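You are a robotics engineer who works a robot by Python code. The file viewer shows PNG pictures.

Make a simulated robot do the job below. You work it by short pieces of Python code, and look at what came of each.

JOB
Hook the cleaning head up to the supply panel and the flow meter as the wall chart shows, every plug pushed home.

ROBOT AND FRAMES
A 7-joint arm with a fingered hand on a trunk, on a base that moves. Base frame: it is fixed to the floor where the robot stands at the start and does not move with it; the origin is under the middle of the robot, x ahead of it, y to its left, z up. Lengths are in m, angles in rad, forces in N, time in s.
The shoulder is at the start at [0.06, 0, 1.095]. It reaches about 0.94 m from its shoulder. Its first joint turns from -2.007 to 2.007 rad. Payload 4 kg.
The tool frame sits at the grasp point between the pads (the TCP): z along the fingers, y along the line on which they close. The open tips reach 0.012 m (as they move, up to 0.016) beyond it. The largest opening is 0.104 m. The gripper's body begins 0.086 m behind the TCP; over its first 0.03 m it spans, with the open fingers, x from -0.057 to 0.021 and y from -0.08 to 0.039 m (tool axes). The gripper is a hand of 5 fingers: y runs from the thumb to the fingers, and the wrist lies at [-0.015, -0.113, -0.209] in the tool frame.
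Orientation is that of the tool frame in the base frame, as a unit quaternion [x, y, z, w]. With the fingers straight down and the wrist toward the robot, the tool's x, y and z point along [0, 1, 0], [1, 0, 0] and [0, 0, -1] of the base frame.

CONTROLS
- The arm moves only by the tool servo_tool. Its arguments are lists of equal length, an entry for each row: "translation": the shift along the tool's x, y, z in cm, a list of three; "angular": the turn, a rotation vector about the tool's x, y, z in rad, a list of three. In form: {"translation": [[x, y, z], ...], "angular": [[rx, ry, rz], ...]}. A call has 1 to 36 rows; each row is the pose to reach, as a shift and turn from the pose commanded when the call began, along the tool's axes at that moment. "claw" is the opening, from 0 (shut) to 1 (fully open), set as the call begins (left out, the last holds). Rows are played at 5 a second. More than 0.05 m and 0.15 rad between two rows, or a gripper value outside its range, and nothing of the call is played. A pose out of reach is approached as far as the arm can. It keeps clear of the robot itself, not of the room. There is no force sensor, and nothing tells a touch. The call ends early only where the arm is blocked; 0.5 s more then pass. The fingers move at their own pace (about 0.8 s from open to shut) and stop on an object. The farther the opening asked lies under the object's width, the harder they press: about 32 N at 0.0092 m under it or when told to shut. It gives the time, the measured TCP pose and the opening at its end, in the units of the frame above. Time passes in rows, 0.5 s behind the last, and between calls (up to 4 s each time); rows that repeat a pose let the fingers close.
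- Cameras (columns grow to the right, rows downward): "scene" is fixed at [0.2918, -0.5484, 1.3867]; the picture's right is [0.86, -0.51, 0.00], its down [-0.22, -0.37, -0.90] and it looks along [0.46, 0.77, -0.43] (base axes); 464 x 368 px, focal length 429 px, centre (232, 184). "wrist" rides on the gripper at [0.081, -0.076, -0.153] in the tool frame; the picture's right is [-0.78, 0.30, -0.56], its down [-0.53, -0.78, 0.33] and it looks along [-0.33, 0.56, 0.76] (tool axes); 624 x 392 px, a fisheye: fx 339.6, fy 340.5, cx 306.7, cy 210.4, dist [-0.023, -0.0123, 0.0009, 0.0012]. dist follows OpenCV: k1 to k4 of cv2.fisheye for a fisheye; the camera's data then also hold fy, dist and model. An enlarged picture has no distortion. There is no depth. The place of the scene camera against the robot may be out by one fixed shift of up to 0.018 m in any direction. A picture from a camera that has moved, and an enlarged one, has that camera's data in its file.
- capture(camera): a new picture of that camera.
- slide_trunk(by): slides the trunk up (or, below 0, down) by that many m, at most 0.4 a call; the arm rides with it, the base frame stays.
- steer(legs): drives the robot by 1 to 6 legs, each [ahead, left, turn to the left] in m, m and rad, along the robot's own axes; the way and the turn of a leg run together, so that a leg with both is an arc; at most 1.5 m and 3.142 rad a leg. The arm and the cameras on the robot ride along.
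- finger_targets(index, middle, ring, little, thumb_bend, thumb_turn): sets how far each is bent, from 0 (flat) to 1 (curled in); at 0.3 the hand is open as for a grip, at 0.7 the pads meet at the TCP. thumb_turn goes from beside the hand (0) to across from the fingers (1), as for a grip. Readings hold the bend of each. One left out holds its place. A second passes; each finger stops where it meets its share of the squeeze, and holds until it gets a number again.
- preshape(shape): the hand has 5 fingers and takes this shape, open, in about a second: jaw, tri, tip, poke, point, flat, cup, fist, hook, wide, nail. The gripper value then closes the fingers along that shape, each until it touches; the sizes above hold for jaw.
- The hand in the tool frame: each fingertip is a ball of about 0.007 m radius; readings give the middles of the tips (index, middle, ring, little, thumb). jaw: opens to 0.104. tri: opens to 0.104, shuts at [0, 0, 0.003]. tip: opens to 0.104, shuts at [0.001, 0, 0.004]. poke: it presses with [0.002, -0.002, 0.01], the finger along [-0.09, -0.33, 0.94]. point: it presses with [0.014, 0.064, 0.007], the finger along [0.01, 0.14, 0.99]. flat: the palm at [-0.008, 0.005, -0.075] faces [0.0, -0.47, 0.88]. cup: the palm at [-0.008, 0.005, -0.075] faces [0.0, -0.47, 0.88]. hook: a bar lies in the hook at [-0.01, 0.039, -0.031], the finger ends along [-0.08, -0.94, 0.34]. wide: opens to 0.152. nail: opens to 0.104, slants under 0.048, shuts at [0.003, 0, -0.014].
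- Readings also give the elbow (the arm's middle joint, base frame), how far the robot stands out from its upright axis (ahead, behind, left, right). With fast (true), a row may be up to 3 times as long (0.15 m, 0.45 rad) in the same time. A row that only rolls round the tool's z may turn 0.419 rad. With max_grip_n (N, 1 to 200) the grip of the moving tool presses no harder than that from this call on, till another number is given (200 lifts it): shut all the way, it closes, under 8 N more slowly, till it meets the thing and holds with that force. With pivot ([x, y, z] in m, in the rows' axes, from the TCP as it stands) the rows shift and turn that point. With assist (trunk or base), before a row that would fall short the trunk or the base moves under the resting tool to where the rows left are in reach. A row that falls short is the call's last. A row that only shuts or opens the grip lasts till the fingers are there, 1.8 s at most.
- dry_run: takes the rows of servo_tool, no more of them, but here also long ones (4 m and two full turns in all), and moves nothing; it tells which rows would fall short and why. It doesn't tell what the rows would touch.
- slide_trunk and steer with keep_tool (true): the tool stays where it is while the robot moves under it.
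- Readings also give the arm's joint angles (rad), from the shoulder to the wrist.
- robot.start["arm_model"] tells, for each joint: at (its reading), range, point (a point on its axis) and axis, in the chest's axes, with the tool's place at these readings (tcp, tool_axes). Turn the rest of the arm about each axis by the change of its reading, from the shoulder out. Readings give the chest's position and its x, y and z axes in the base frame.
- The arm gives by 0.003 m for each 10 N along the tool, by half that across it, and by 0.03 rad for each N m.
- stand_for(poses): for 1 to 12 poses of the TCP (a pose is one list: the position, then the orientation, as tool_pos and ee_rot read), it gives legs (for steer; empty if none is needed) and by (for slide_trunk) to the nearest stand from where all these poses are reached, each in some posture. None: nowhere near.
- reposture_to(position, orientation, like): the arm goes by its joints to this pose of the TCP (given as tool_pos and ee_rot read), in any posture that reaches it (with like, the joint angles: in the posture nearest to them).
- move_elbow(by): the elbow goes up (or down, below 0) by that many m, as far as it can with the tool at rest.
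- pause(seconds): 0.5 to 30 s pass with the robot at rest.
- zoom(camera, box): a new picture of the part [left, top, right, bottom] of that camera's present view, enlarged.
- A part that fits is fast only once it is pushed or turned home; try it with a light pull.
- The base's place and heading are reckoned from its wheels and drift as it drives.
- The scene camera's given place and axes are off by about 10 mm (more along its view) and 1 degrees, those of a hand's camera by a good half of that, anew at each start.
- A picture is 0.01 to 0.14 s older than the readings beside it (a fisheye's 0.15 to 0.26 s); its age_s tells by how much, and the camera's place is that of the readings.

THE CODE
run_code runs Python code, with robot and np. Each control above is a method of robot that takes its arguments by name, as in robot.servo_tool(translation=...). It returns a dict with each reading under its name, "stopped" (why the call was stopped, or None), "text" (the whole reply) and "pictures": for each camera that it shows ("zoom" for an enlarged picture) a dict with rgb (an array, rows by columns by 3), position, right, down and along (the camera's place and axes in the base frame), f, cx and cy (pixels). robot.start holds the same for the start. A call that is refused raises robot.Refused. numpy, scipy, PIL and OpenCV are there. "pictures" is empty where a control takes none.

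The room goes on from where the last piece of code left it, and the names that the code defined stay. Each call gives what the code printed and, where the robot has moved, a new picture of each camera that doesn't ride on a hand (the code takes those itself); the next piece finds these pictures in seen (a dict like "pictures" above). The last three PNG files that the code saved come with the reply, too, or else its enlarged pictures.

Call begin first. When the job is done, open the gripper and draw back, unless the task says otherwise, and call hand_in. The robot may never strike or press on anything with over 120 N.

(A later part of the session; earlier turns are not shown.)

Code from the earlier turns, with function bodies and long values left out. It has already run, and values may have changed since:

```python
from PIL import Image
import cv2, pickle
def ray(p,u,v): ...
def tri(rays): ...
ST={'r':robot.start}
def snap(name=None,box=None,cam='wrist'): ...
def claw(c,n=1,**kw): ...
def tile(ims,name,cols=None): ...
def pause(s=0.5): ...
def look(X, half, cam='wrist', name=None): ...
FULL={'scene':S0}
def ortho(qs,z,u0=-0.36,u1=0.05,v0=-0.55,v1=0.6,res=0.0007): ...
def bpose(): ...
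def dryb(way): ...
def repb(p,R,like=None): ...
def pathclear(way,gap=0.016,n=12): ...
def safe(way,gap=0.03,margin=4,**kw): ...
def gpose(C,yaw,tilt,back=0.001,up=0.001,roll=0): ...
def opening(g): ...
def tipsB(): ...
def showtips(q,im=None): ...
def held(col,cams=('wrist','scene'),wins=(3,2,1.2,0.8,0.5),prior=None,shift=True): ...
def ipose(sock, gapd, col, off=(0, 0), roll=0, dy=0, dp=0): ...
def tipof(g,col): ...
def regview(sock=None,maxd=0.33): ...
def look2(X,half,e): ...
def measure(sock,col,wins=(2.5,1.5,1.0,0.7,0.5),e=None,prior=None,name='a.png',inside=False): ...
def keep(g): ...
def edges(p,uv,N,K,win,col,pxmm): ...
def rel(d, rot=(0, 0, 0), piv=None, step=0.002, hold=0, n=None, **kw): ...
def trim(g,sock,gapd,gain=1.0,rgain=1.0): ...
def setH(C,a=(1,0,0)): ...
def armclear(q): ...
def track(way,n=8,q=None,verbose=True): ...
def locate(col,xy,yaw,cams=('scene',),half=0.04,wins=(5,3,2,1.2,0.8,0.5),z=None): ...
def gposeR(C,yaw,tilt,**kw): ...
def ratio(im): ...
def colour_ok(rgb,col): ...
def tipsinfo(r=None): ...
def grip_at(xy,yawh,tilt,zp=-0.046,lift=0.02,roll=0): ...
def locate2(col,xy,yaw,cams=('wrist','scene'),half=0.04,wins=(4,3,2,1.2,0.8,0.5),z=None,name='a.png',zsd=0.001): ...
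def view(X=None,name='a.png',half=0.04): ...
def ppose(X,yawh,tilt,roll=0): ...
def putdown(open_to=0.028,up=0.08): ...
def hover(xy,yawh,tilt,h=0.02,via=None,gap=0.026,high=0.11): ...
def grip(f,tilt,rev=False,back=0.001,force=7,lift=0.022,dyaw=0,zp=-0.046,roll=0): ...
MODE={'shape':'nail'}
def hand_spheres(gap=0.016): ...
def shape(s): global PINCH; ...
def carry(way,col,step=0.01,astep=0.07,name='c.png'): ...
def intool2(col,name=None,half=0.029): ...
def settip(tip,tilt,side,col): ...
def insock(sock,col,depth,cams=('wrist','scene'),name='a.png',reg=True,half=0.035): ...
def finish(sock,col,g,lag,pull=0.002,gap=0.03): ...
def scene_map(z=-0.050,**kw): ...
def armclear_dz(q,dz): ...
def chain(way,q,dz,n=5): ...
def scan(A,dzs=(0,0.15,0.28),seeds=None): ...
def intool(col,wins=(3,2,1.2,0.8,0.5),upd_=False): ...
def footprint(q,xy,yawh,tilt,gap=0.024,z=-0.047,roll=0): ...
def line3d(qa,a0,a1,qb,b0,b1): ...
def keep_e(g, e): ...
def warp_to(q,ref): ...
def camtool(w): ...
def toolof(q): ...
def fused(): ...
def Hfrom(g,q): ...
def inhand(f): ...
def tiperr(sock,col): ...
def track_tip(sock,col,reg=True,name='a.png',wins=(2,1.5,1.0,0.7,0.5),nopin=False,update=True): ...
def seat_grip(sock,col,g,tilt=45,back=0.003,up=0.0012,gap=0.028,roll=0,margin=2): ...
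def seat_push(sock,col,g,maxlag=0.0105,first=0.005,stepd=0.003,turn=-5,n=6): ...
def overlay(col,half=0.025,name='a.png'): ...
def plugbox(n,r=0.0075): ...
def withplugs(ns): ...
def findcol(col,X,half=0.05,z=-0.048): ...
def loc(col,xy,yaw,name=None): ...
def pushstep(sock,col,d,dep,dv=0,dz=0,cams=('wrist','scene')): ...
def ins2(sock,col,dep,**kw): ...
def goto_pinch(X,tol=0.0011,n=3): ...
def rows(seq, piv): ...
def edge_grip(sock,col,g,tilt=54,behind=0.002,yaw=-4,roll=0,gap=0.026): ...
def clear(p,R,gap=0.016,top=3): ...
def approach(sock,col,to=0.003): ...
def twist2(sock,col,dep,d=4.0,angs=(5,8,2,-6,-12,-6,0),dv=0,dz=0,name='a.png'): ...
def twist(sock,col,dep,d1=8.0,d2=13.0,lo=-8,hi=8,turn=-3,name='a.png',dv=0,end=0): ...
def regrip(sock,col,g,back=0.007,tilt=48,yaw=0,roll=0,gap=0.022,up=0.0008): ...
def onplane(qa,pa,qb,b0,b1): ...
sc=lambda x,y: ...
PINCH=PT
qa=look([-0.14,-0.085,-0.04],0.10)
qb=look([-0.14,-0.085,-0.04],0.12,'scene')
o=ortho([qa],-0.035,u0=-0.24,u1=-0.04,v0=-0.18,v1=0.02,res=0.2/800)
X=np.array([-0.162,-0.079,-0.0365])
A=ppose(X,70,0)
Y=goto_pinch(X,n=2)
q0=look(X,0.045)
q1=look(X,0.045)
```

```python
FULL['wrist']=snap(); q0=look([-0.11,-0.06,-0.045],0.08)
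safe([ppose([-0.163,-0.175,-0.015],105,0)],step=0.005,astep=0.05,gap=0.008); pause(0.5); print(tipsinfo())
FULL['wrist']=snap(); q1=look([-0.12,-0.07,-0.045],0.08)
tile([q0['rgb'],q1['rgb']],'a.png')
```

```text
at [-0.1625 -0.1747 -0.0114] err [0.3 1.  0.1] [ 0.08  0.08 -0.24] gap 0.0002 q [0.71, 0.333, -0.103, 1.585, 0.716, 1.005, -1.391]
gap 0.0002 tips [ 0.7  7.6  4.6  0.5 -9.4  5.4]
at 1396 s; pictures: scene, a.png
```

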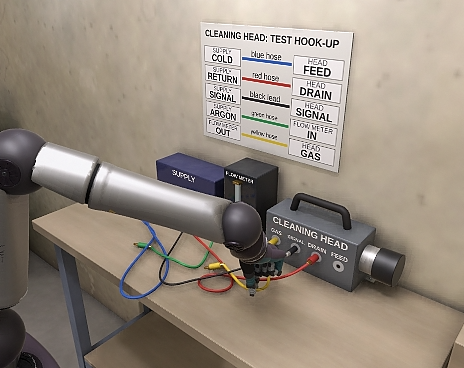

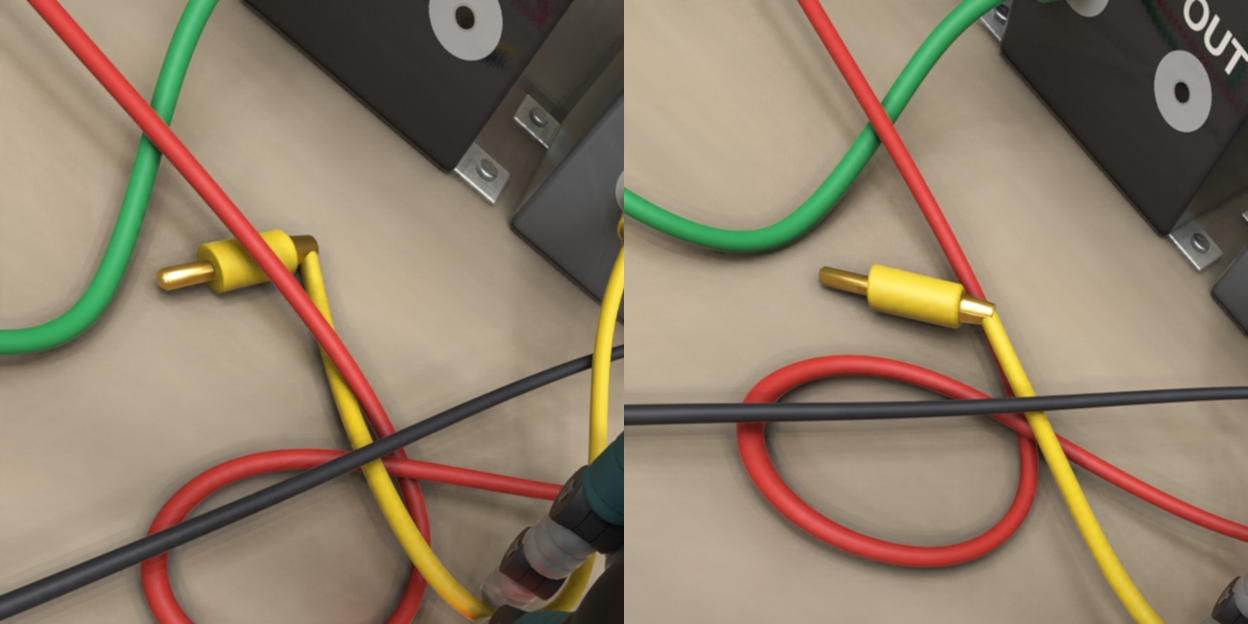

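```python
print(clear(*ppose([-0.138,-0.222,-0.02],115,0),0.008,3),clear(*ppose([-0.138,-0.222,-0.02],150,0),0.008,3))
safe([ppose([-0.138,-0.222,-0.02],115,0)],step=0.005,astep=0.05,gap=0.008); pause(0.5); print(tipsinfo())
FULL['wrist']=snap(); q0=look([-0.14,-0.12,-0.04],0.09)
qb=look([-0.12,-0.14,-0.03],0.13,'scene')
tile([q0['rgb'],cv2.resize(qb['rgb'],(787,624),interpolation=cv2.INTER_CUBIC)],'a.png')
```

```text
[(26.3, 'table', 'index'), (27.3, 'table', 'thumb'), (54.6, 'p_drain', 'mid')] [(26.3, 'table', 'index'), (27.3, 'table', 'thumb'), (51.3, 'p_drain', 'little')]
at [-0.1369 -0.2213 -0.0176] err [ 0.7  1.4 -1.1] [ 0.09 -0.08  0.07] gap 0.0002 q [0.785, 0.531, -0.075, 1.318, 0.717, 1.19, -1.527]
gap 0.0002 tips [ 0.7  7.6  4.6  0.6 -9.5  5.6]
at 1399 s; pictures: scene, a.png
```

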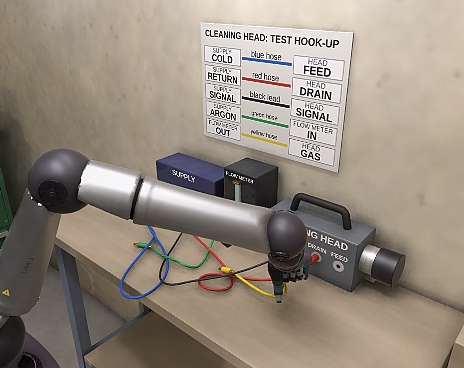

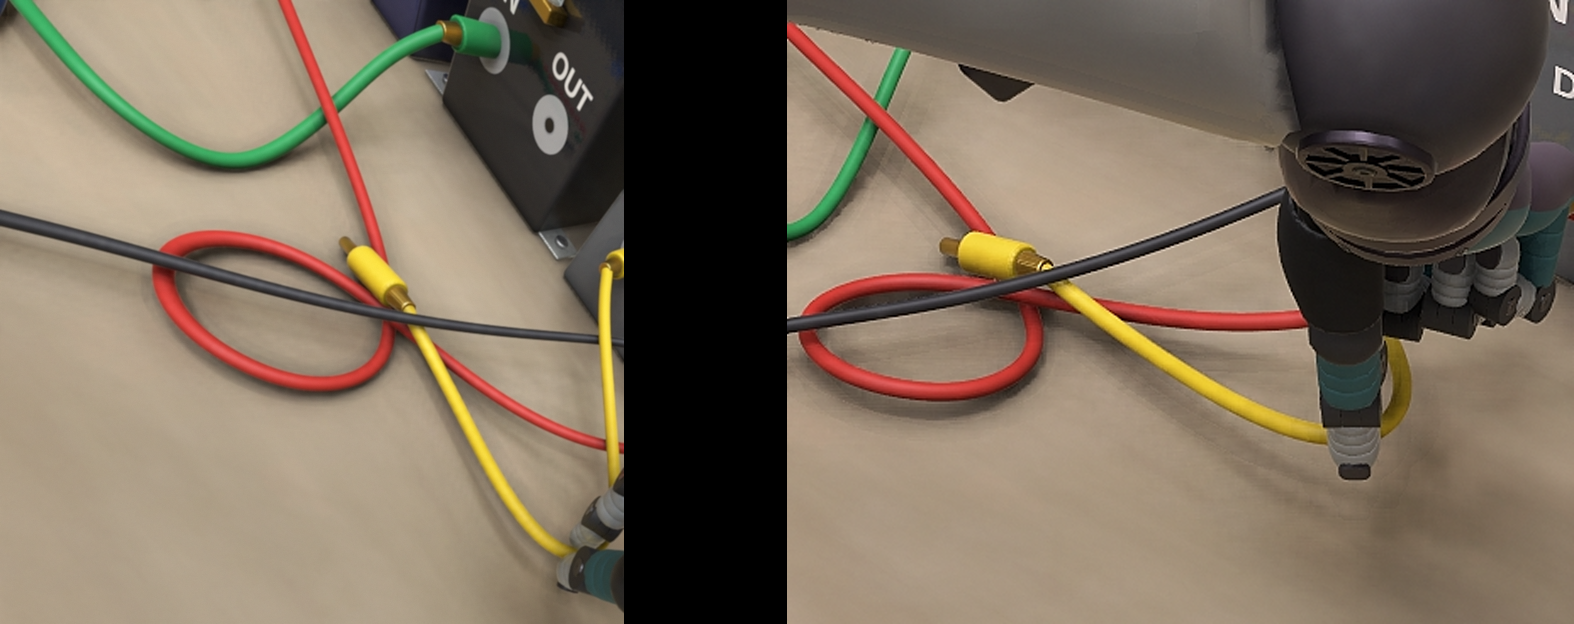

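```python
rel([-0.003,0.004,-0.018],step=0.005); claw(opening(0.018),3); rel([0,0,0.05],step=0.01)
safe([ppose([-0.14,-0.19,0.03],100,0)],step=0.015,gap=0.018); pause(0.8)
FULL['wrist']=snap(); qa=look([-0.14,-0.13,-0.04],0.09); qb=look([-0.12,-0.14,-0.03],0.13,'scene')
tile([qa['rgb'],cv2.resize(qb['rgb'],(787,624),interpolation=cv2.INTER_CUBIC)],'a.png')
```

```text
moved [ -2.9   3.9 -16.3] asked [ -3.   4. -18.] rot [ 0.1 -0.1 -0. ] gap 0.0002 [ 0.7  7.6  4.6  0.6 -9.5  5.6]
moved [-0.7  0.  51.2] asked [ 0.  0. 50.] rot [-0.1  0.1  0. ] gap 0.0183 [  0.4  16.2   4.4   0.5 -16.8   3.2]
at [-0.1389 -0.1924  0.0305] err [ 1.  -1.6 -3. ] [0.   0.   0.24] gap 0.0185 q [0.684, 0.354, -0.12, 1.429, 0.658, 1.056, -1.215]
at 1406 s; pictures: scene, a.png
```

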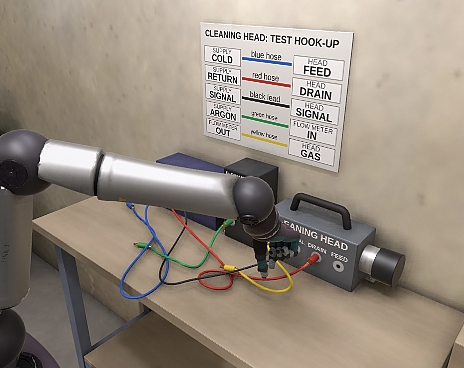

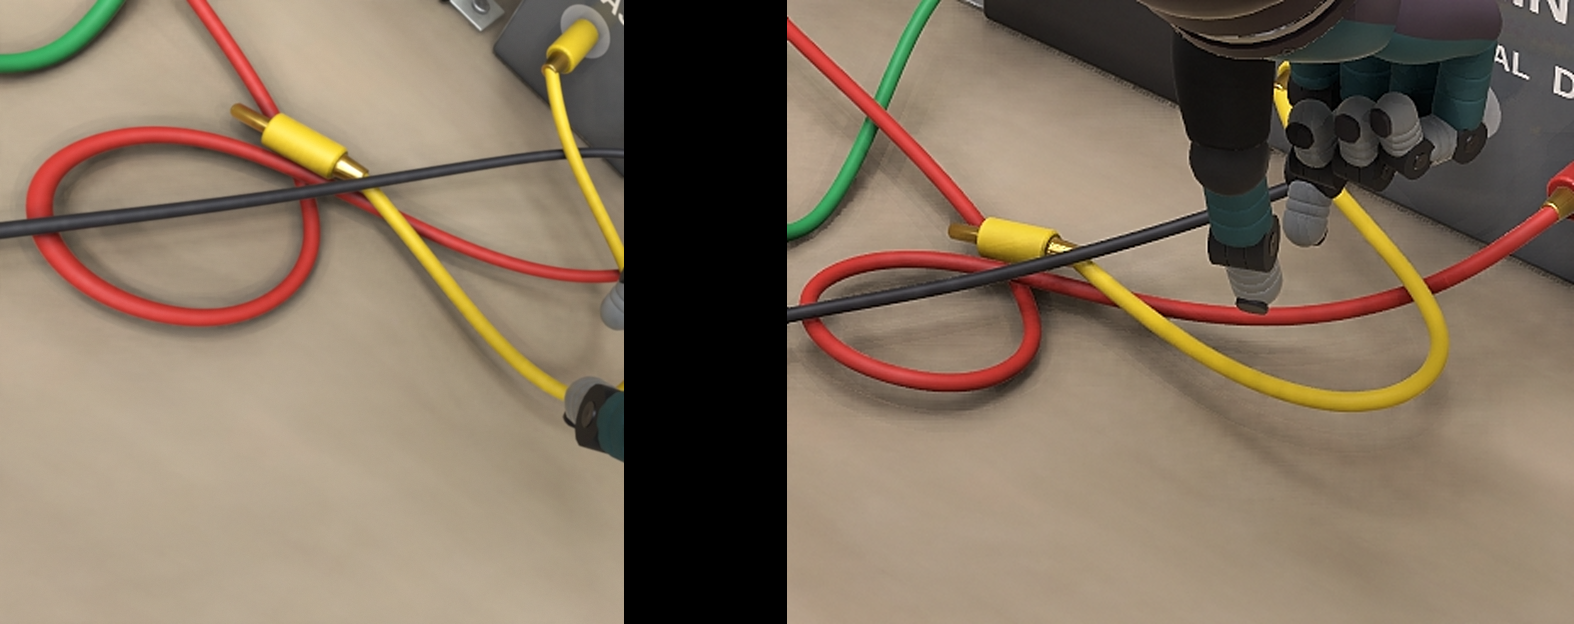

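```python
P1=onplane(qa,(445,277),qb,sc(1160,322),sc(1220,358)); P2=onplane(qa,(495,337),qb,sc(1220,358),sc(1280,386)); print(P1,P2)
X=P1*0.6+P2*0.4+[0,0,-0.0015]; d=P1-P2; yw=np.degrees(np.arctan2(d[1],d[0])); print(X,yw)
A=ppose(X,yw,0)
safe([(A[0]+[0,0,0.04],A[1]),(A[0]+[0,0,0.012],A[1])],step=0.012,gap=0.018); pause(0.5)
Y=goto_pinch(X,n=2); print(Y)
FULL['wrist']=snap(); q0=look(X,0.045)
claw(0,5,max_grip_n=9); pause(0.5); print(tipsinfo())
FULL['wrist']=snap(); q1=look(X,0.045)
tile([q0['rgb'],q1['rgb']],'a.png')
```

```text
[-0.126  -0.1412 -0.0333] [-0.1357 -0.1701 -0.0255]
[-0.1299 -0.1528 -0.0317] 71.44660012298164
at [-0.1295 -0.1508 -0.0142] err [0.7 2.8 2. ] [ 0.    0.   -0.26] gap 0.0185 q [0.407, 0.237, -0.216, 1.726, 0.394, 0.588, -0.539]
moved [ -1.1  -3.3 -11.8] asked [  0.1  -3.  -12.9] rot [0. 0. 0.] gap 0.0185 [  0.4  16.2   4.4   0.5 -16.8   3.2]
[-0.1303 -0.1529 -0.031 ]
gap 0.0000 tips [ 2.1  3.8  4.   0.6 -8.7  3.7]
at 1413 s; pictures: scene, a.png
```

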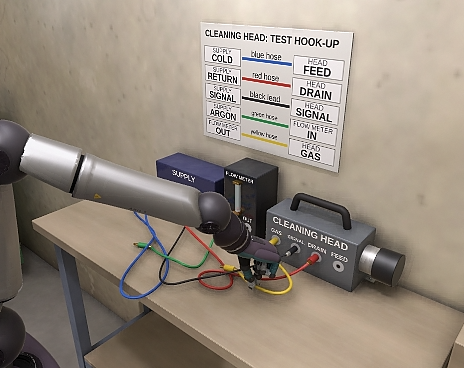

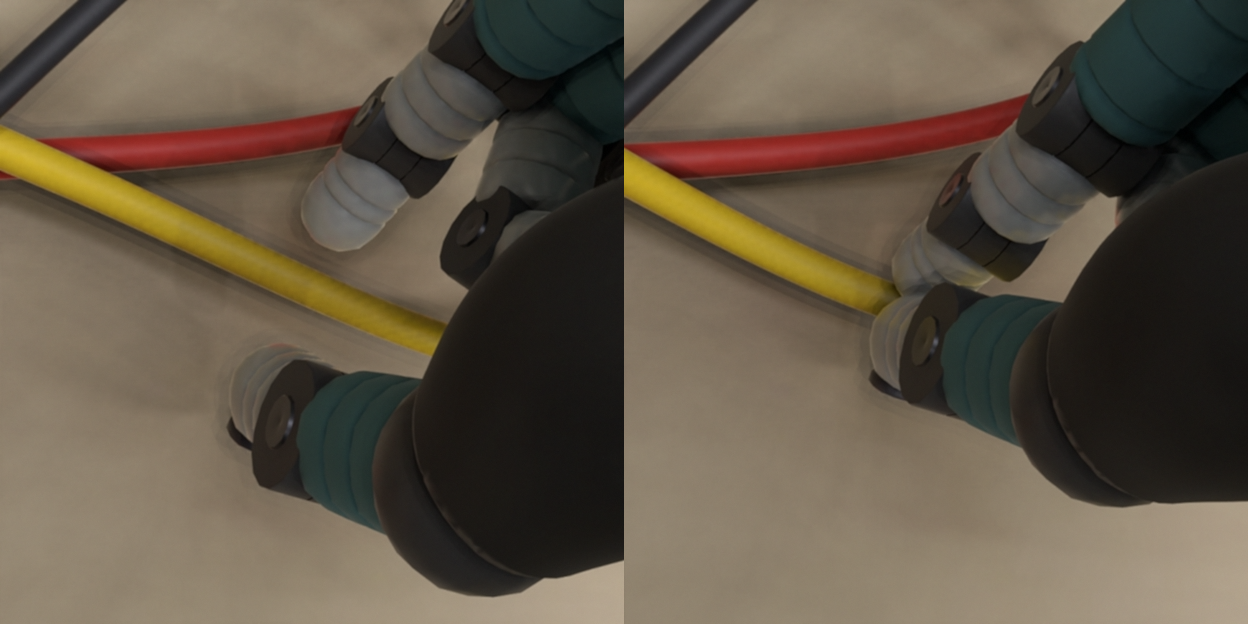

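```python
rel([-0.01,-0.028,-0.003],step=0.005); pause(0.5); print(tipsinfo())
FULL['wrist']=snap(); qa=look([-0.135,-0.14,-0.04],0.08); qb=look([-0.12,-0.14,-0.03],0.13,'scene')
tile([qa['rgb'],cv2.resize(qb['rgb'],(787,624),interpolation=cv2.INTER_CUBIC)],'a.png')
```

```text
moved [-11.6 -27.3  -5.3] asked [-10. -28.  -3.] rot [0. 0. 0.] gap 0.0 [ 2.1  3.8  4.  -0.4 -8.8  4.9]
gap 0.0000 tips [ 2.1  3.8  4.  -0.4 -8.8  4.9]
at 1416 s; pictures: scene, a.png
```

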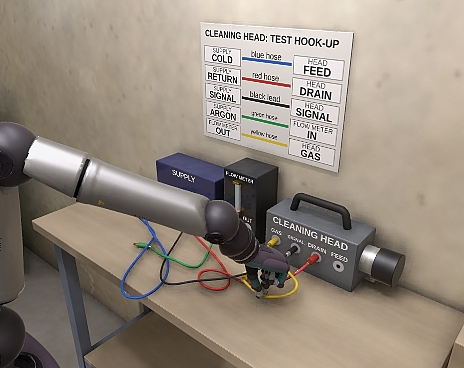

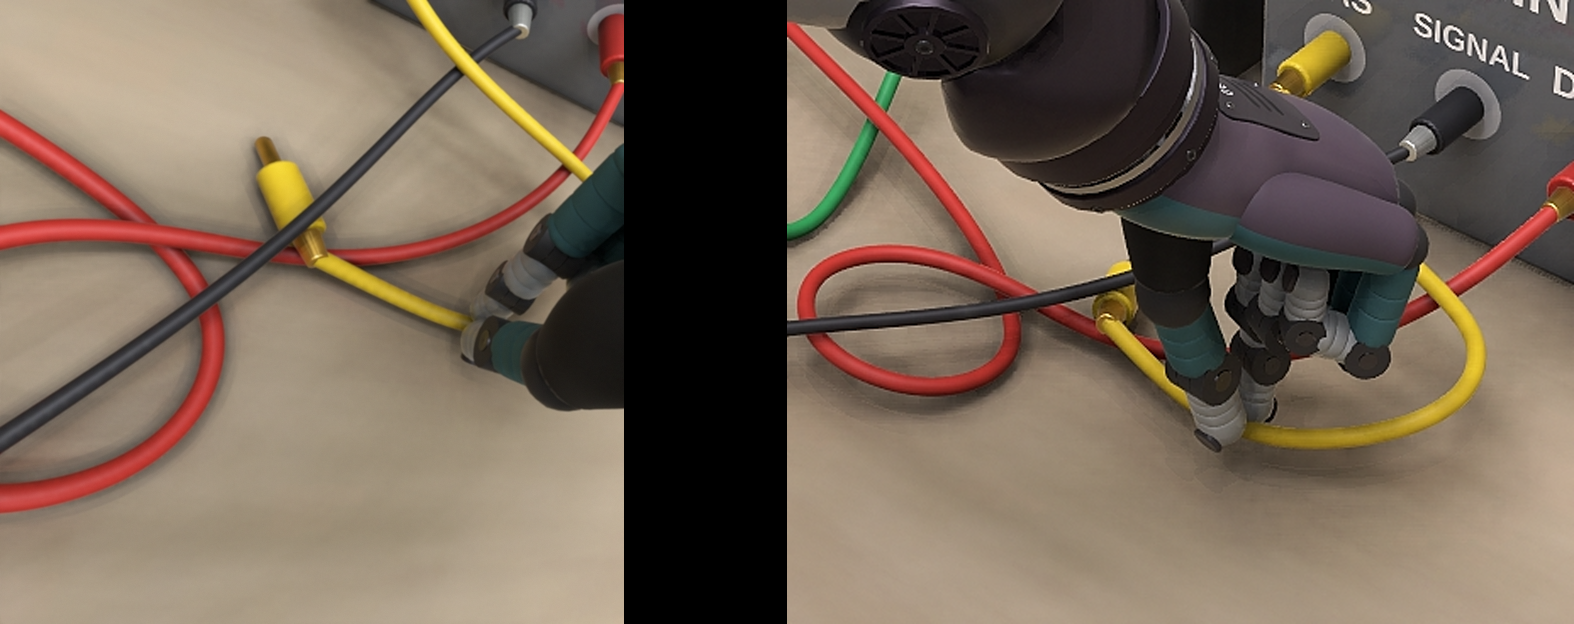

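```python
safe([ppose([-0.165,-0.195,-0.022],75,0),ppose([-0.195,-0.225,-0.025],90,0)],step=0.005,astep=0.05,gap=0.008); pause(0.5); print(tipsinfo())
FULL['wrist']=snap(); qa=look([-0.15,-0.16,-0.04],0.09); qb=look([-0.14,-0.16,-0.03],0.15,'scene')
tile([qa['rgb'],cv2.resize(qb['rgb'],(787,624),interpolation=cv2.INTER_CUBIC)],'a.png')
```

```text
at [-0.1943 -0.2256 -0.0211] err [0.7 0.2 0.4] [-0.21 -0.29  0.23] gap 0.0 q [0.801, 0.314, -0.119, 1.642, 0.721, 0.883, -1.299]
gap 0.0000 tips [ 1.8  3.5  3.9 -0.4 -8.8  4.9]
at 1420 s; pictures: scene, a.png
```

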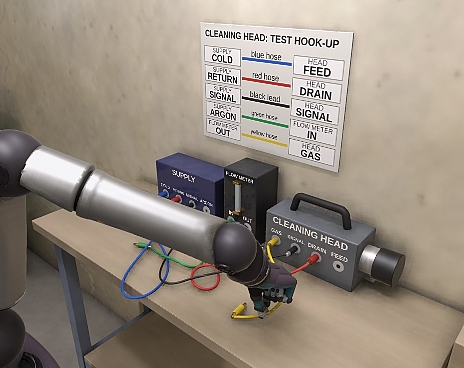

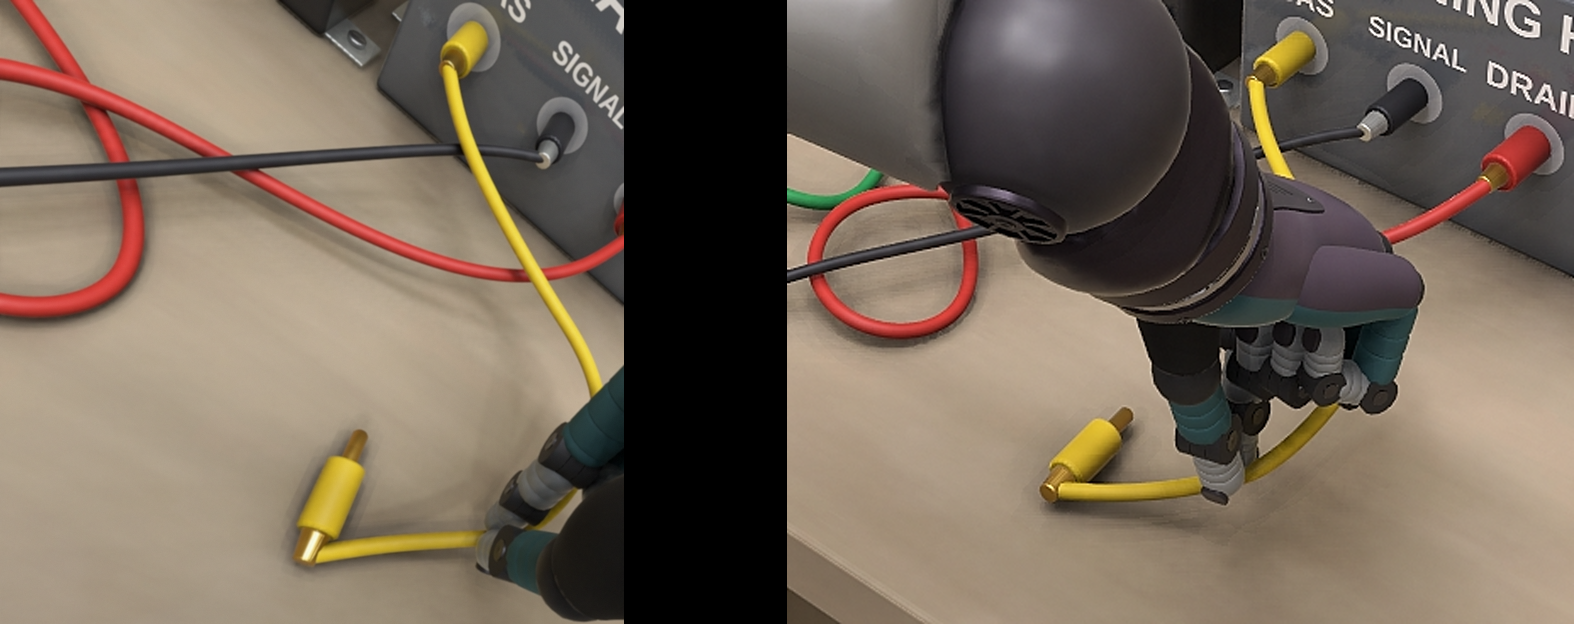

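```python
p,R=bpose(); rel([0.008,-0.008,-0.017],[0,0,np.radians(10)],p+R@PINCH,step=0.004); pause(0.5)
claw(opening(0.006),3); pause(0.5); claw(opening(0.02),3); rel([0,0,0.05],step=0.008)
safe([ppose([-0.2,-0.19,0.09],60,10),ppose([-0.22,-0.17,0.09],20,16)],step=0.02,gap=0.02); pause(0.8)
FULL['wrist']=snap(); qa=look([-0.2,-0.18,-0.045],0.11); qb=look([-0.16,-0.16,-0.04],0.15,'scene')
tile([qa['rgb'],cv2.resize(qb['rgb'],(787,624),interpolation=cv2.INTER_CUBIC)],'a.png'); print(ST['r']['joint angles'])
```

```text
moved [  9.4  -9.3 -16.6] asked [  8.1  -8.  -17. ] rot [0.2 0.3 9.6] gap 0.0 [ 2.2  3.1  3.8 -0.4 -8.8  4.9]
moved [ 1.3  1.4 50.3] asked [ 0.  0. 50.] rot [0. 0. 0.] gap 0.0207 [  0.1  16.8   3.8  -0.6 -18.1   3.2]
at [-0.222  -0.1718  0.0933] err [-0.4 -1.2  0.2] [ 0.07 -0.05  0.08] gap 0.0207 q [0.581, -0.099, -0.061, 1.798, -0.209, 0.77, 0.768]
[0.581, -0.099, -0.059, 1.799, -0.209, 0.77, 0.768]
at 1432 s; pictures: scene, a.png
```

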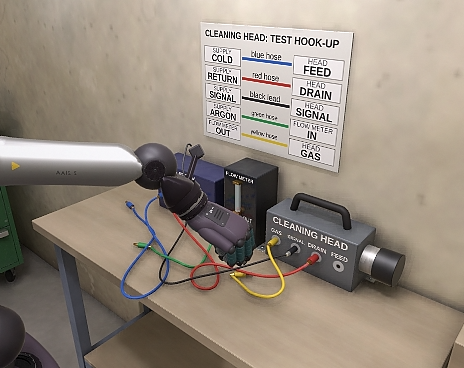

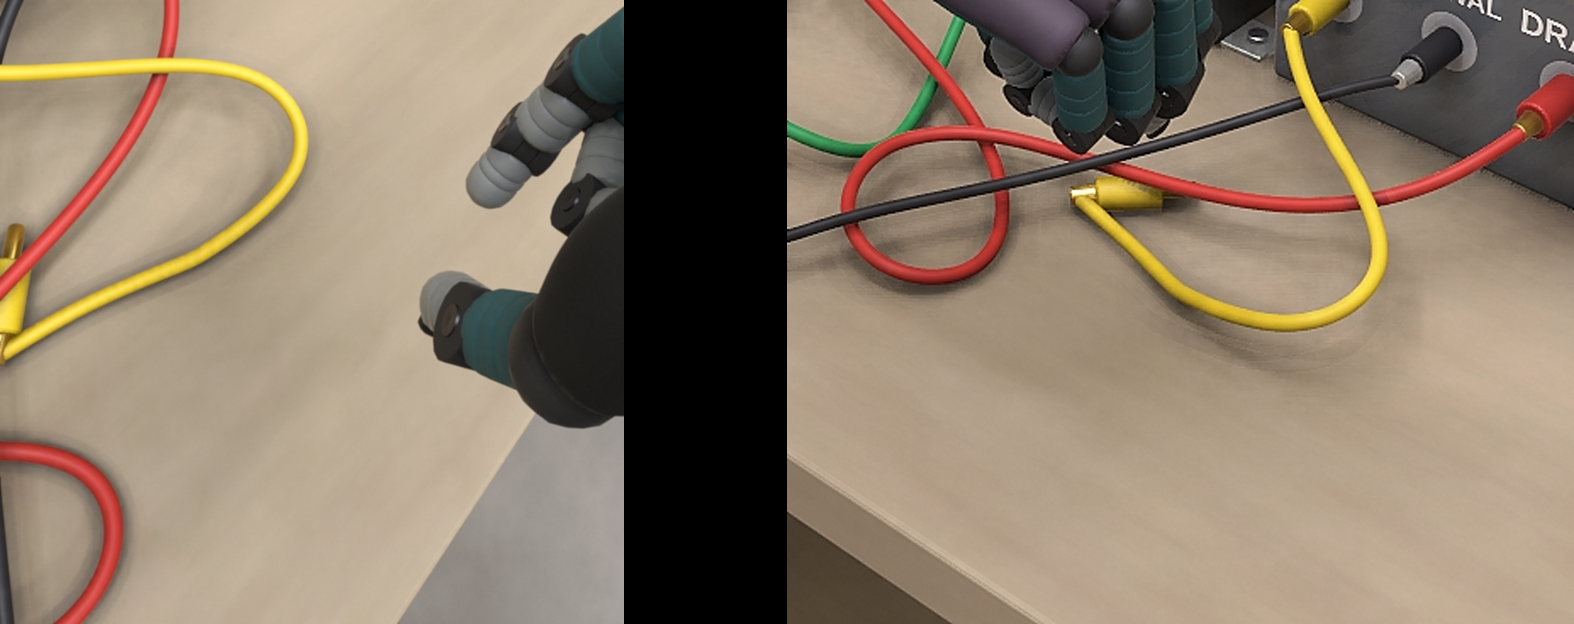

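```python
import inspect
print(bpose(), ST['r']['joint angles'])
FULL['wrist']=snap('w.png')
m=scene_map(v0=-0.40,v1=0.45,res=0.0006); Image.fromarray(m).save('m.png')
q=look(np.array([-0.13,-0.13,-0.047]),0.08,'wrist','a.png')
```

```text
(array([-0.2219, -0.1717,  0.0932]), array([[ 0.9026,  0.3433,  0.2597],
       [ 0.3297, -0.9392,  0.0958],
       [ 0.2768, -0.0008, -0.9609]])) [0.581, -0.099, -0.059, 1.799, -0.209, 0.77, 0.768]
at 1432 s; pictures: w.png, m.png, a.png
```

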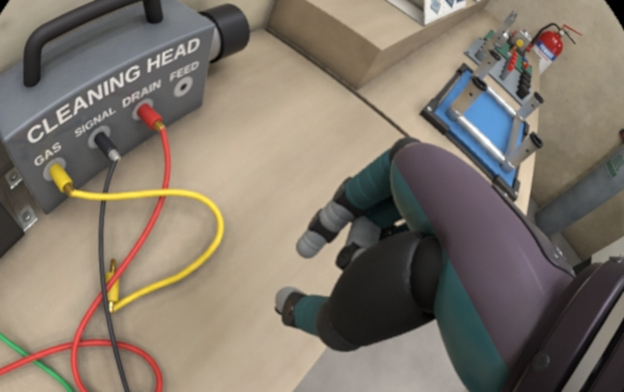

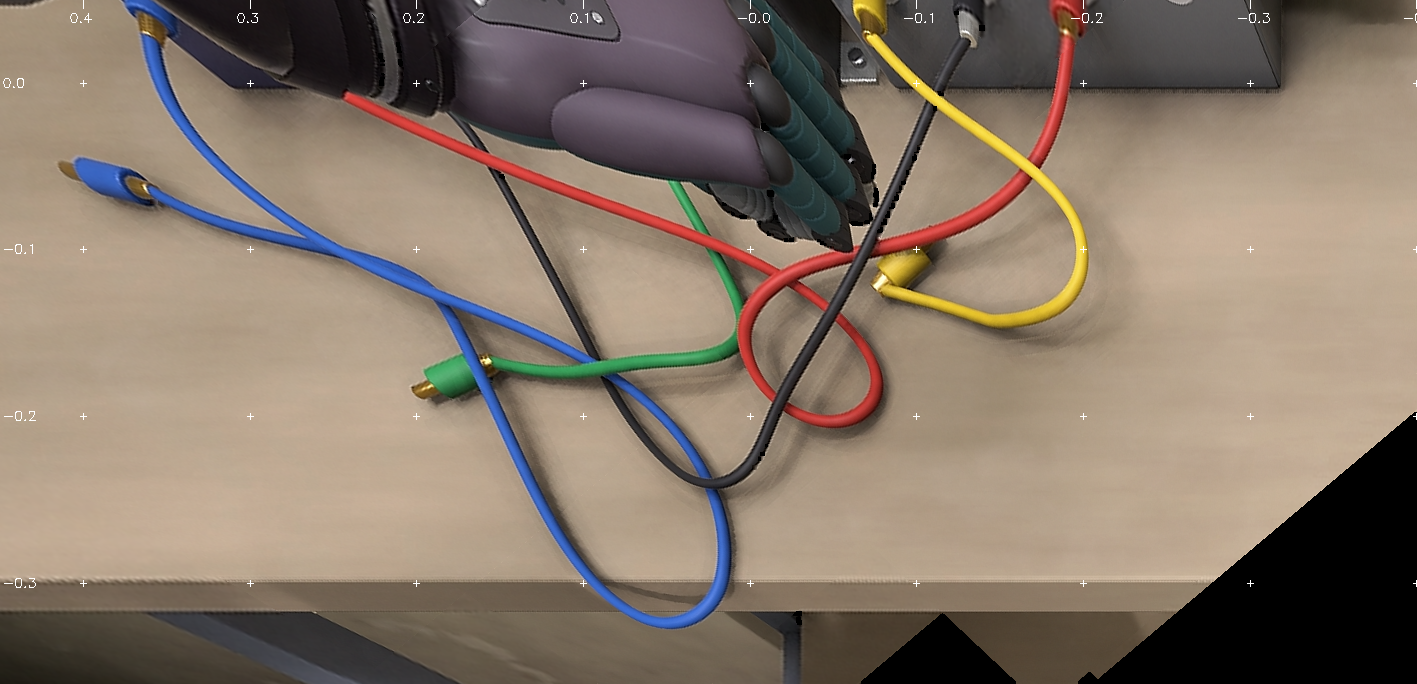

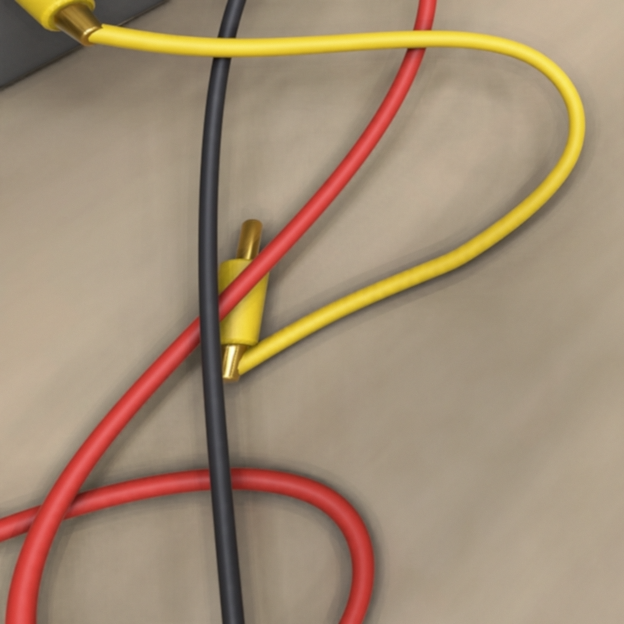

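```python
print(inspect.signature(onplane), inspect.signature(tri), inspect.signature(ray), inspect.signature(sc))
qw=q
qs=look(np.array([-0.13,-0.12,-0.045]),0.10,'scene','s.png') if 'scene' in FULL else None
def onz(q,uv,z):
    o,d=ray(q,uv) if True else None
    return o+d*(z-o[2])/d[2]
try:
    for nm,uv,z in [('tail',(232,378),-0.048),('pin',(252,222),-0.048),('body',(243,303),-0.048),('h1',(300,335),-0.052),('h2',(380,292),-0.052),('h3',(460,258),-0.052),('redloop',(368,560),-0.05)]:
        print(nm,onz(qw,uv,z))
except Exception as e: print('err',e, ray(qw,(232,378)))
print(qw['position'])
```

```text
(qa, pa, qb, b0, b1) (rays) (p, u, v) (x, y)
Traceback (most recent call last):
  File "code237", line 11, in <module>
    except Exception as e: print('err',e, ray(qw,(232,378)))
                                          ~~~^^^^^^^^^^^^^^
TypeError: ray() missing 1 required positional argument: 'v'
at 1432 s; pictures: s.png
```

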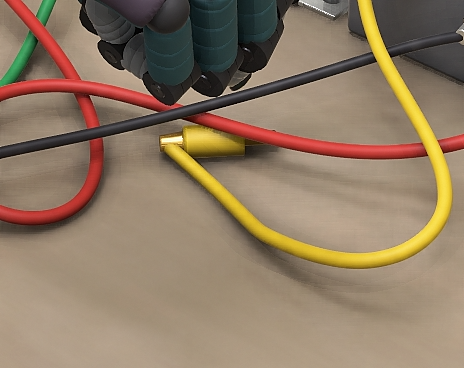

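```python
print(ray(qw,232,378))
def onz(q,uv,z):
    o,d=ray(q,*uv); return o+d*(z-o[2])/d[2]
for nm,uv,z in [('tail',(232,378),-0.048),('pin',(252,222),-0.048),('body',(243,303),-0.048),('h1',(300,335),-0.052),('h2',(380,292),-0.052),('h3',(460,258),-0.052),('redloop',(368,560),-0.05)]:
    print(nm,onz(qw,uv,z))
print('scene tail',onz(qs,(163,141),-0.048),'body',onz(qs,(214,141),-0.048))
def curve3(qa,A,qb,B):
    # for each pixel in A (view a), closest ray intersection with polyline B (view b)
    B=np.array(B,float); t=np.linspace(0,len(B)-1,400); Bi=np.c_[np.interp(t,range(len(B)),B[:,0]),np.interp(t,range(len(B)),B[:,1])]
    out=[]
    for a in A:
        o,d=ray(qa,*a); best=None
        for b in Bi:
            o2,d2=ray(qb,*b); n=np.cross(d,d2); dist=abs((o2-o)@n)/np.linalg.norm(n)
            if best is None or dist<best[0]:
                s=np.linalg.lstsq(np.c_[d,-d2],o2-o,rcond=None)[0][0]; best=(dist,o+s*d)
        out.append(best); print('  ',a,np.round(best[0]*1000,1),best[1])
    return out
print('red'); curve3(qw,[(405,70),(350,170),(290,240),(240,290),(180,345),(100,440)],qs,[(20,90),(70,84),(130,97),(200,118),(270,139),(340,149),(420,151),(463,147)])
print('black'); curve3(qw,[(218,80),(208,200),(210,320),(218,450),(230,600)],qs,[(0,153),(120,127),(220,101),(330,70),(440,42)])
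print('yellow'); curve3(qw,[(300,335),(380,292),(460,258),(550,190),(575,110),(480,43),(300,45)],qs,[(170,150),(215,190),(262,233),(320,256),(380,258),(430,232),(445,190),(425,130),(390,70),(368,10)]);
```

```text
(array([-0.2167, -0.0902,  0.2578]), array([ 0.2821,  0.0358, -0.9587]))
tail [-0.1267 -0.0788 -0.048 ]
pin [-0.0896 -0.1123 -0.048 ]
body [-0.1099 -0.0945 -0.048 ]
h1 [-0.1288 -0.0992 -0.052 ]
h2 [-0.1351 -0.1242 -0.052 ]
h3 [-0.1446 -0.1497 -0.052 ]
redloop [-0.1955 -0.0708 -0.05  ]
scene tail [-0.1241 -0.0772 -0.048 ] body [-0.11  -0.094 -0.048]
red
   (405, 70) 0.1 [-0.0858 -0.1777 -0.0265]
   (350, 170) 0.1 [-0.1016 -0.1421 -0.032 ]
   (290, 240) 0.2 [-0.1068 -0.1153 -0.0366]
   (240, 290) 0.1 [-0.1095 -0.0962 -0.038 ]
   (180, 345) 0.1 [-0.1107 -0.0758 -0.041 ]
   (100, 440) 0.1 [-0.1187 -0.0481 -0.0404]
black
   (218, 80) 0.2 [-0.0561 -0.132  -0.0188]
   (208, 200) 0.2 [-0.084  -0.1068 -0.0273]
   (210, 320) 0.2 [-0.1131 -0.0855 -0.0328]
   (218, 450) 0.2 [-0.1439 -0.0652 -0.036 ]
   (230, 600) 0.2 [-0.177  -0.0449 -0.0367]
yellow
   (300, 335) 0.0 [-0.1293 -0.0992 -0.0503]
   (380, 292) 0.1 [-0.1354 -0.1241 -0.0511]
   (460, 258) 0.0 [-0.1459 -0.1486 -0.0464]
   (550, 190) 0.2 [-0.1513 -0.1845 -0.0359]
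   (575, 110) 0.2 [-0.1367 -0.2103 -0.0272]
   (480, 43) 0.0 [-0.0975 -0.2007 -0.0178]
   (300, 45) 0.0 [-0.0643 -0.1558 -0.0124]
at 1432 s; pictures: none, as the robot has not moved
```

```python
print(MODE,PINCH)
X=np.array([-0.1425,-0.141,-0.047])
A=ppose(X,68,10)
way=[(A[0]+[0,0,0.11],A[1]),(A[0]+[0,0,0.025],A[1])]
print(dryb(way), pathclear(way,0.02))
claw(opening(0.018),2,max_grip_n=200)
safe(way,gap=0.02,step=0.025); pause(0.6)
print(ST['r']['joint angles'])
FULL['wrist']=snap('w.png'); q=look(X,0.06,'wrist'); qs=look(X,0.07,'scene')
tile([footprint(q,X[:2],68,10,gap=0.018),cv2.resize(qs['rgb'],(787,624))],'a.png')
```

```text
{'shape': 'tip'} [0.0008 0.     0.0035]
every row is in reach (24.4, 'table', 'index')
at [-0.1429 -0.1425 -0.021 ] err [ 0.2 -0.2 -2.3] [ 0.12 -0.1  -0.08] gap 0.0188 q [0.609, 0.222, -0.068, 1.777, 0.583, 0.625, -0.62]
[0.609, 0.222, -0.068, 1.777, 0.583, 0.625, -0.62]
at 1436 s; pictures: scene, w.png, a.png
```

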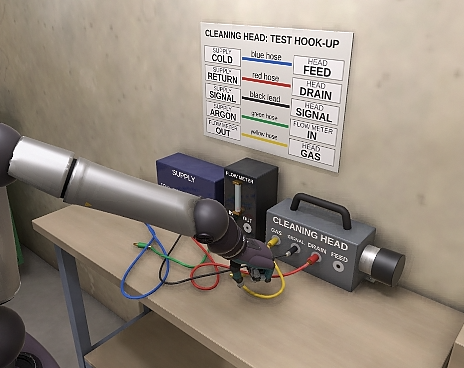

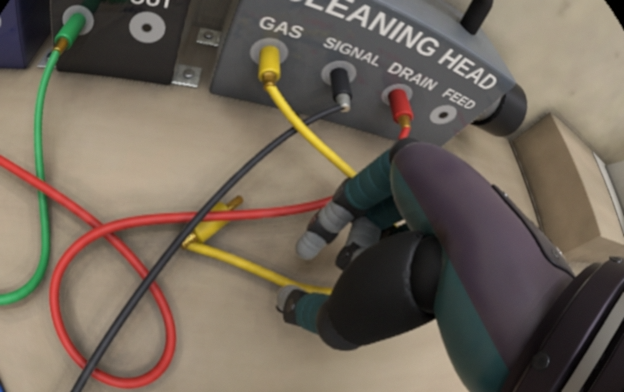

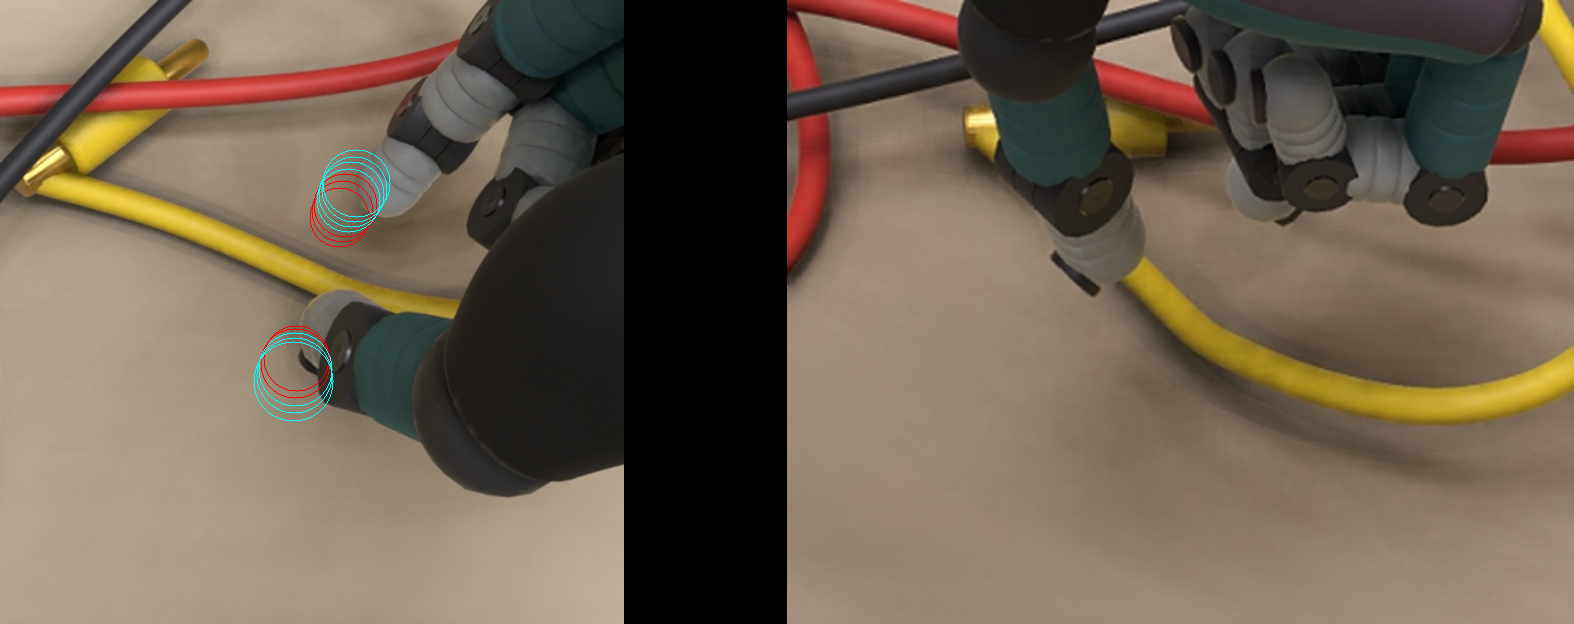

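```python
print(goto_pinch(np.array([-0.1425,-0.141,-0.040])))
rel([0,0,-0.0075],step=0.003); claw(0,5,max_grip_n=8); print(tipsinfo())
rel([0,0,0.004],step=0.002)
rel([-0.012,-0.03,0.002],rot=(0,0,0.25),step=0.004); pause(0.5)
snap('w.png'); FULL['wrist']=snap(); qs=look(np.array([-0.14,-0.14,-0.045]),0.10,'scene','s.png'); print(tipsinfo(),bpose()[0])
```

```text
moved [  0.1  -0.6 -14.2] asked [  0.2  -0.4 -16.5] rot [0. 0. 0.] gap 0.0188 [  1.   15.1   4.3   0.2 -16.9   2.9]
moved [0. 0. 0.] asked [ 0.2  0.3 -0.6] rot [0. 0. 0.] gap 0.0188 [  1.   15.1   4.3   0.2 -16.9   2.9]
[-0.1421 -0.1416 -0.0392]
moved [-0.3  0.3 -7.1] asked [ 0.   0.  -7.5] rot [-0.1 -0.  -0.2] gap 0.0188 [  1.   15.1   4.3   0.2 -16.9   2.9]
gap 0.0002 tips [ 2.6  2.7  3.2 -2.5 -8.2  3.8]
moved [ 1.1 -1.7  1.2] asked [0. 0. 4.] rot [ 0.1  0.1 -0.3] gap 0.0002 [ 2.   2.   2.7 -2.5 -8.2  3.8]
moved [-11.7 -30.6   2.1] asked [-12. -30.   2.] rot [-0.2  0.3 14.3] gap 0.0002 [ 2.3  2.2  4.4 -2.5 -8.2  3.8]
gap 0.0002 tips [ 2.3  2.2  4.4 -2.5 -8.2  3.8] [-0.1535 -0.1722 -0.0374]
at 1447 s; pictures: scene, w.png, s.png
```

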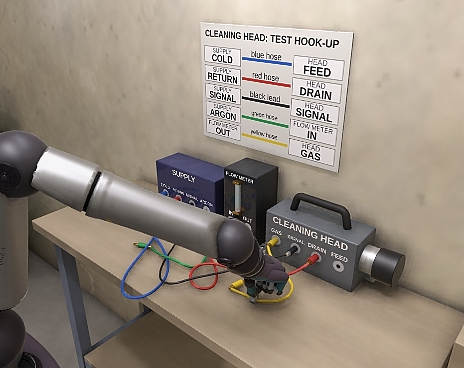

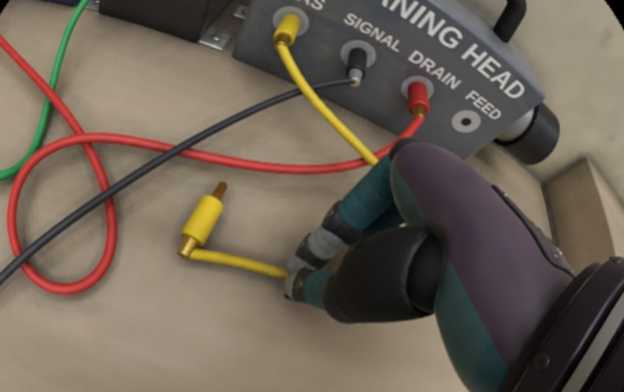

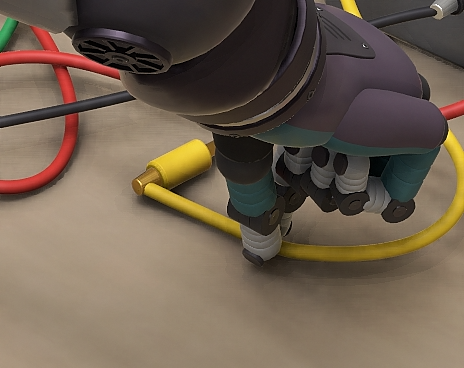

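```python
rel([0.012,-0.045,0.002],rot=(0,0,0.25),step=0.004); pause(0.5)
FULL['wrist']=snap('w.png'); qs=look(np.array([-0.13,-0.17,-0.045]),0.12,'scene','s.png'); print(tipsinfo(),bpose()[0],ST['r']['joint angles'])
```

```text
moved [ 11.4 -45.4   1.6] asked [ 12. -45.   2.] rot [ 0.2 -0.1 14.3] gap 0.0002 [ 2.3  2.2  4.4 -2.2 -7.2  3.4]
gap 0.0002 tips [ 2.3  2.2  4.4 -2.2 -7.2  3.4] [-0.142  -0.2176 -0.0356] [0.869, 0.518, 0.024, 1.407, 0.7, 1.061, -1.211]
at 1451 s; pictures: scene, w.png, s.png
```

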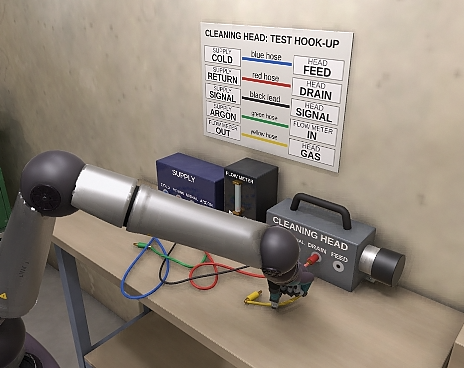

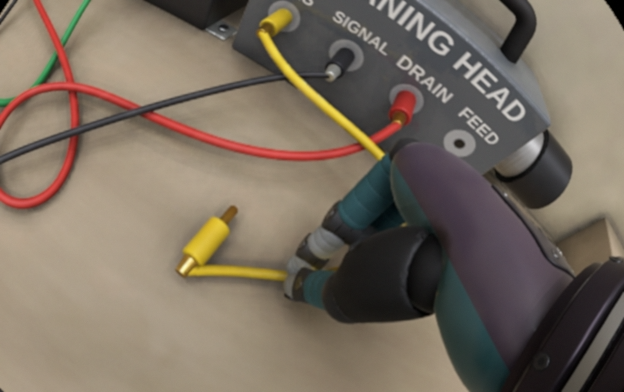

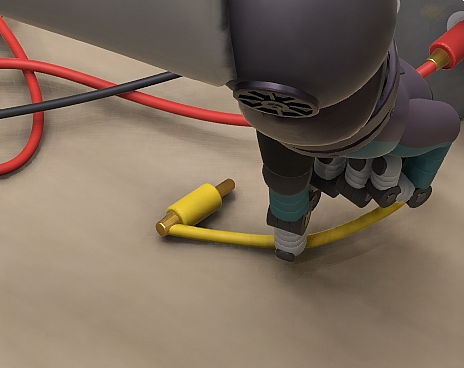

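```python
rel([0.002,0.004,-0.008],step=0.002); claw(opening(0.008),4,max_grip_n=200); pause(0.5)
a=snap()
claw(opening(0.016),4); pause(0.5)
b=snap()
rel([0,0,0.05],step=0.008); pause(0.6)
FULL['wrist']=snap(); tile([a,b,FULL['wrist']],'w.png',2); qs=look(np.array([-0.13,-0.15,-0.045]),0.12,'scene','s.png'); print(tipsinfo(),bpose()[0],ST['r']['joint angles'])
```

```text
moved [ 0.4  2.1 -4.2] asked [ 2.  4. -8.] rot [-0.2 -0.1  0.3] gap 0.0002 [ 2.3  3.4  3.6 -2.2 -7.2  3.4]
moved [ 2.1  0.1 47.1] asked [ 0.  0. 50.] rot [0.  0.2 0. ] gap 0.018 [ -0.1  14.8   3.6   0.1 -15.9   2.5]
gap 0.0180 tips [ -0.1  14.8   3.6   0.1 -15.9   2.5] [-0.1396 -0.2135  0.0054] [0.859, 0.48, 0.019, 1.342, 0.67, 1.14, -1.14]
at 1460 s; pictures: scene, w.png, s.png
```

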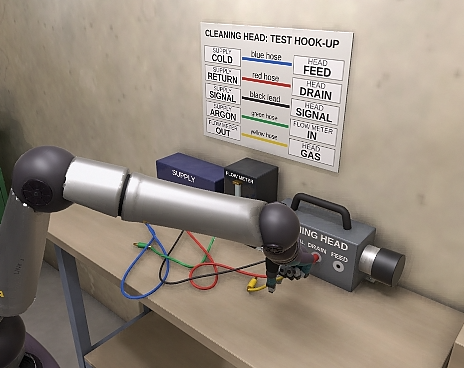

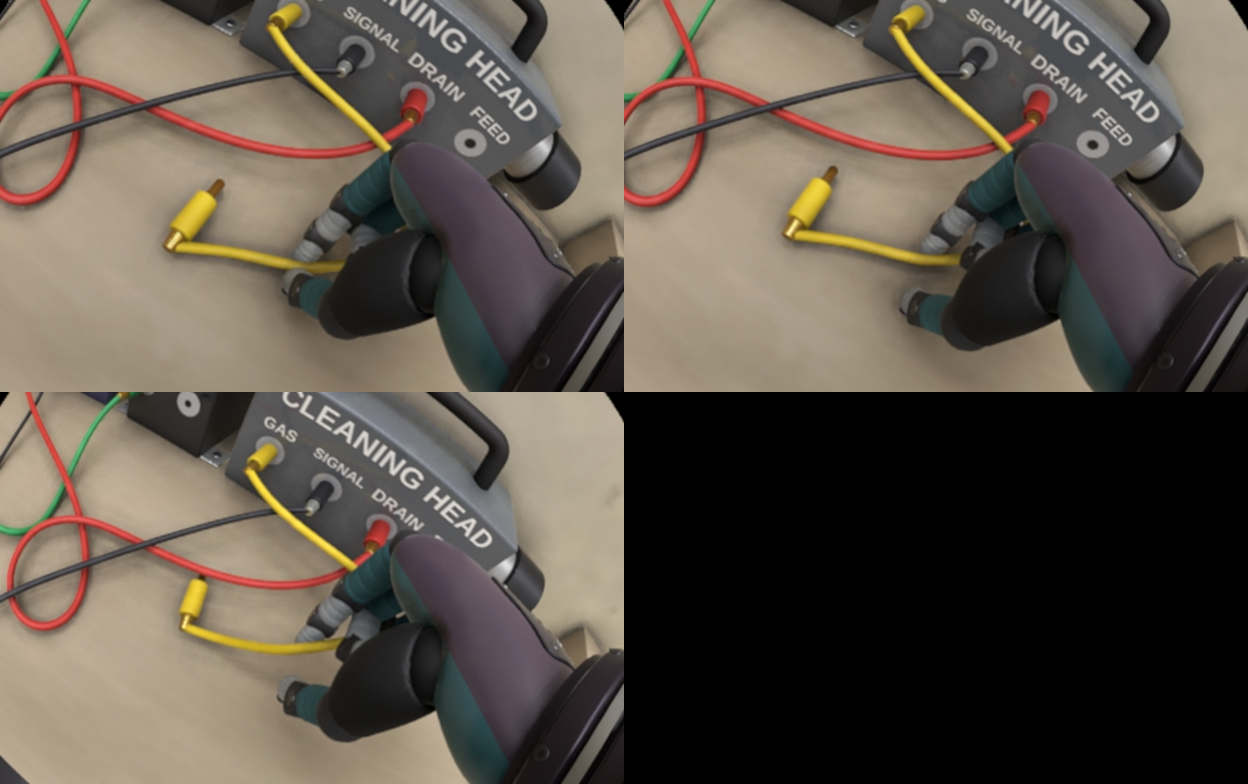

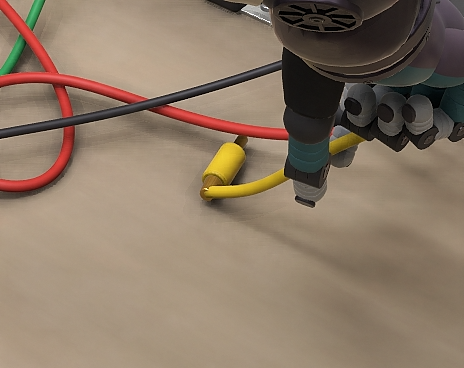

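```python
claw(opening(0.04),4); pause(0.5)
FULL['wrist']=snap('w.png'); qs=look(np.array([-0.13,-0.19,-0.025]),0.10,'scene','s.png'); print(tipsinfo(),bpose()[0])
```

```text
gap 0.0406 tips [  0.   27.1   4.6   0.6 -28.1   2.7] [-0.1396 -0.2135  0.0054]
at 1462 s; pictures: scene, w.png, s.png
```

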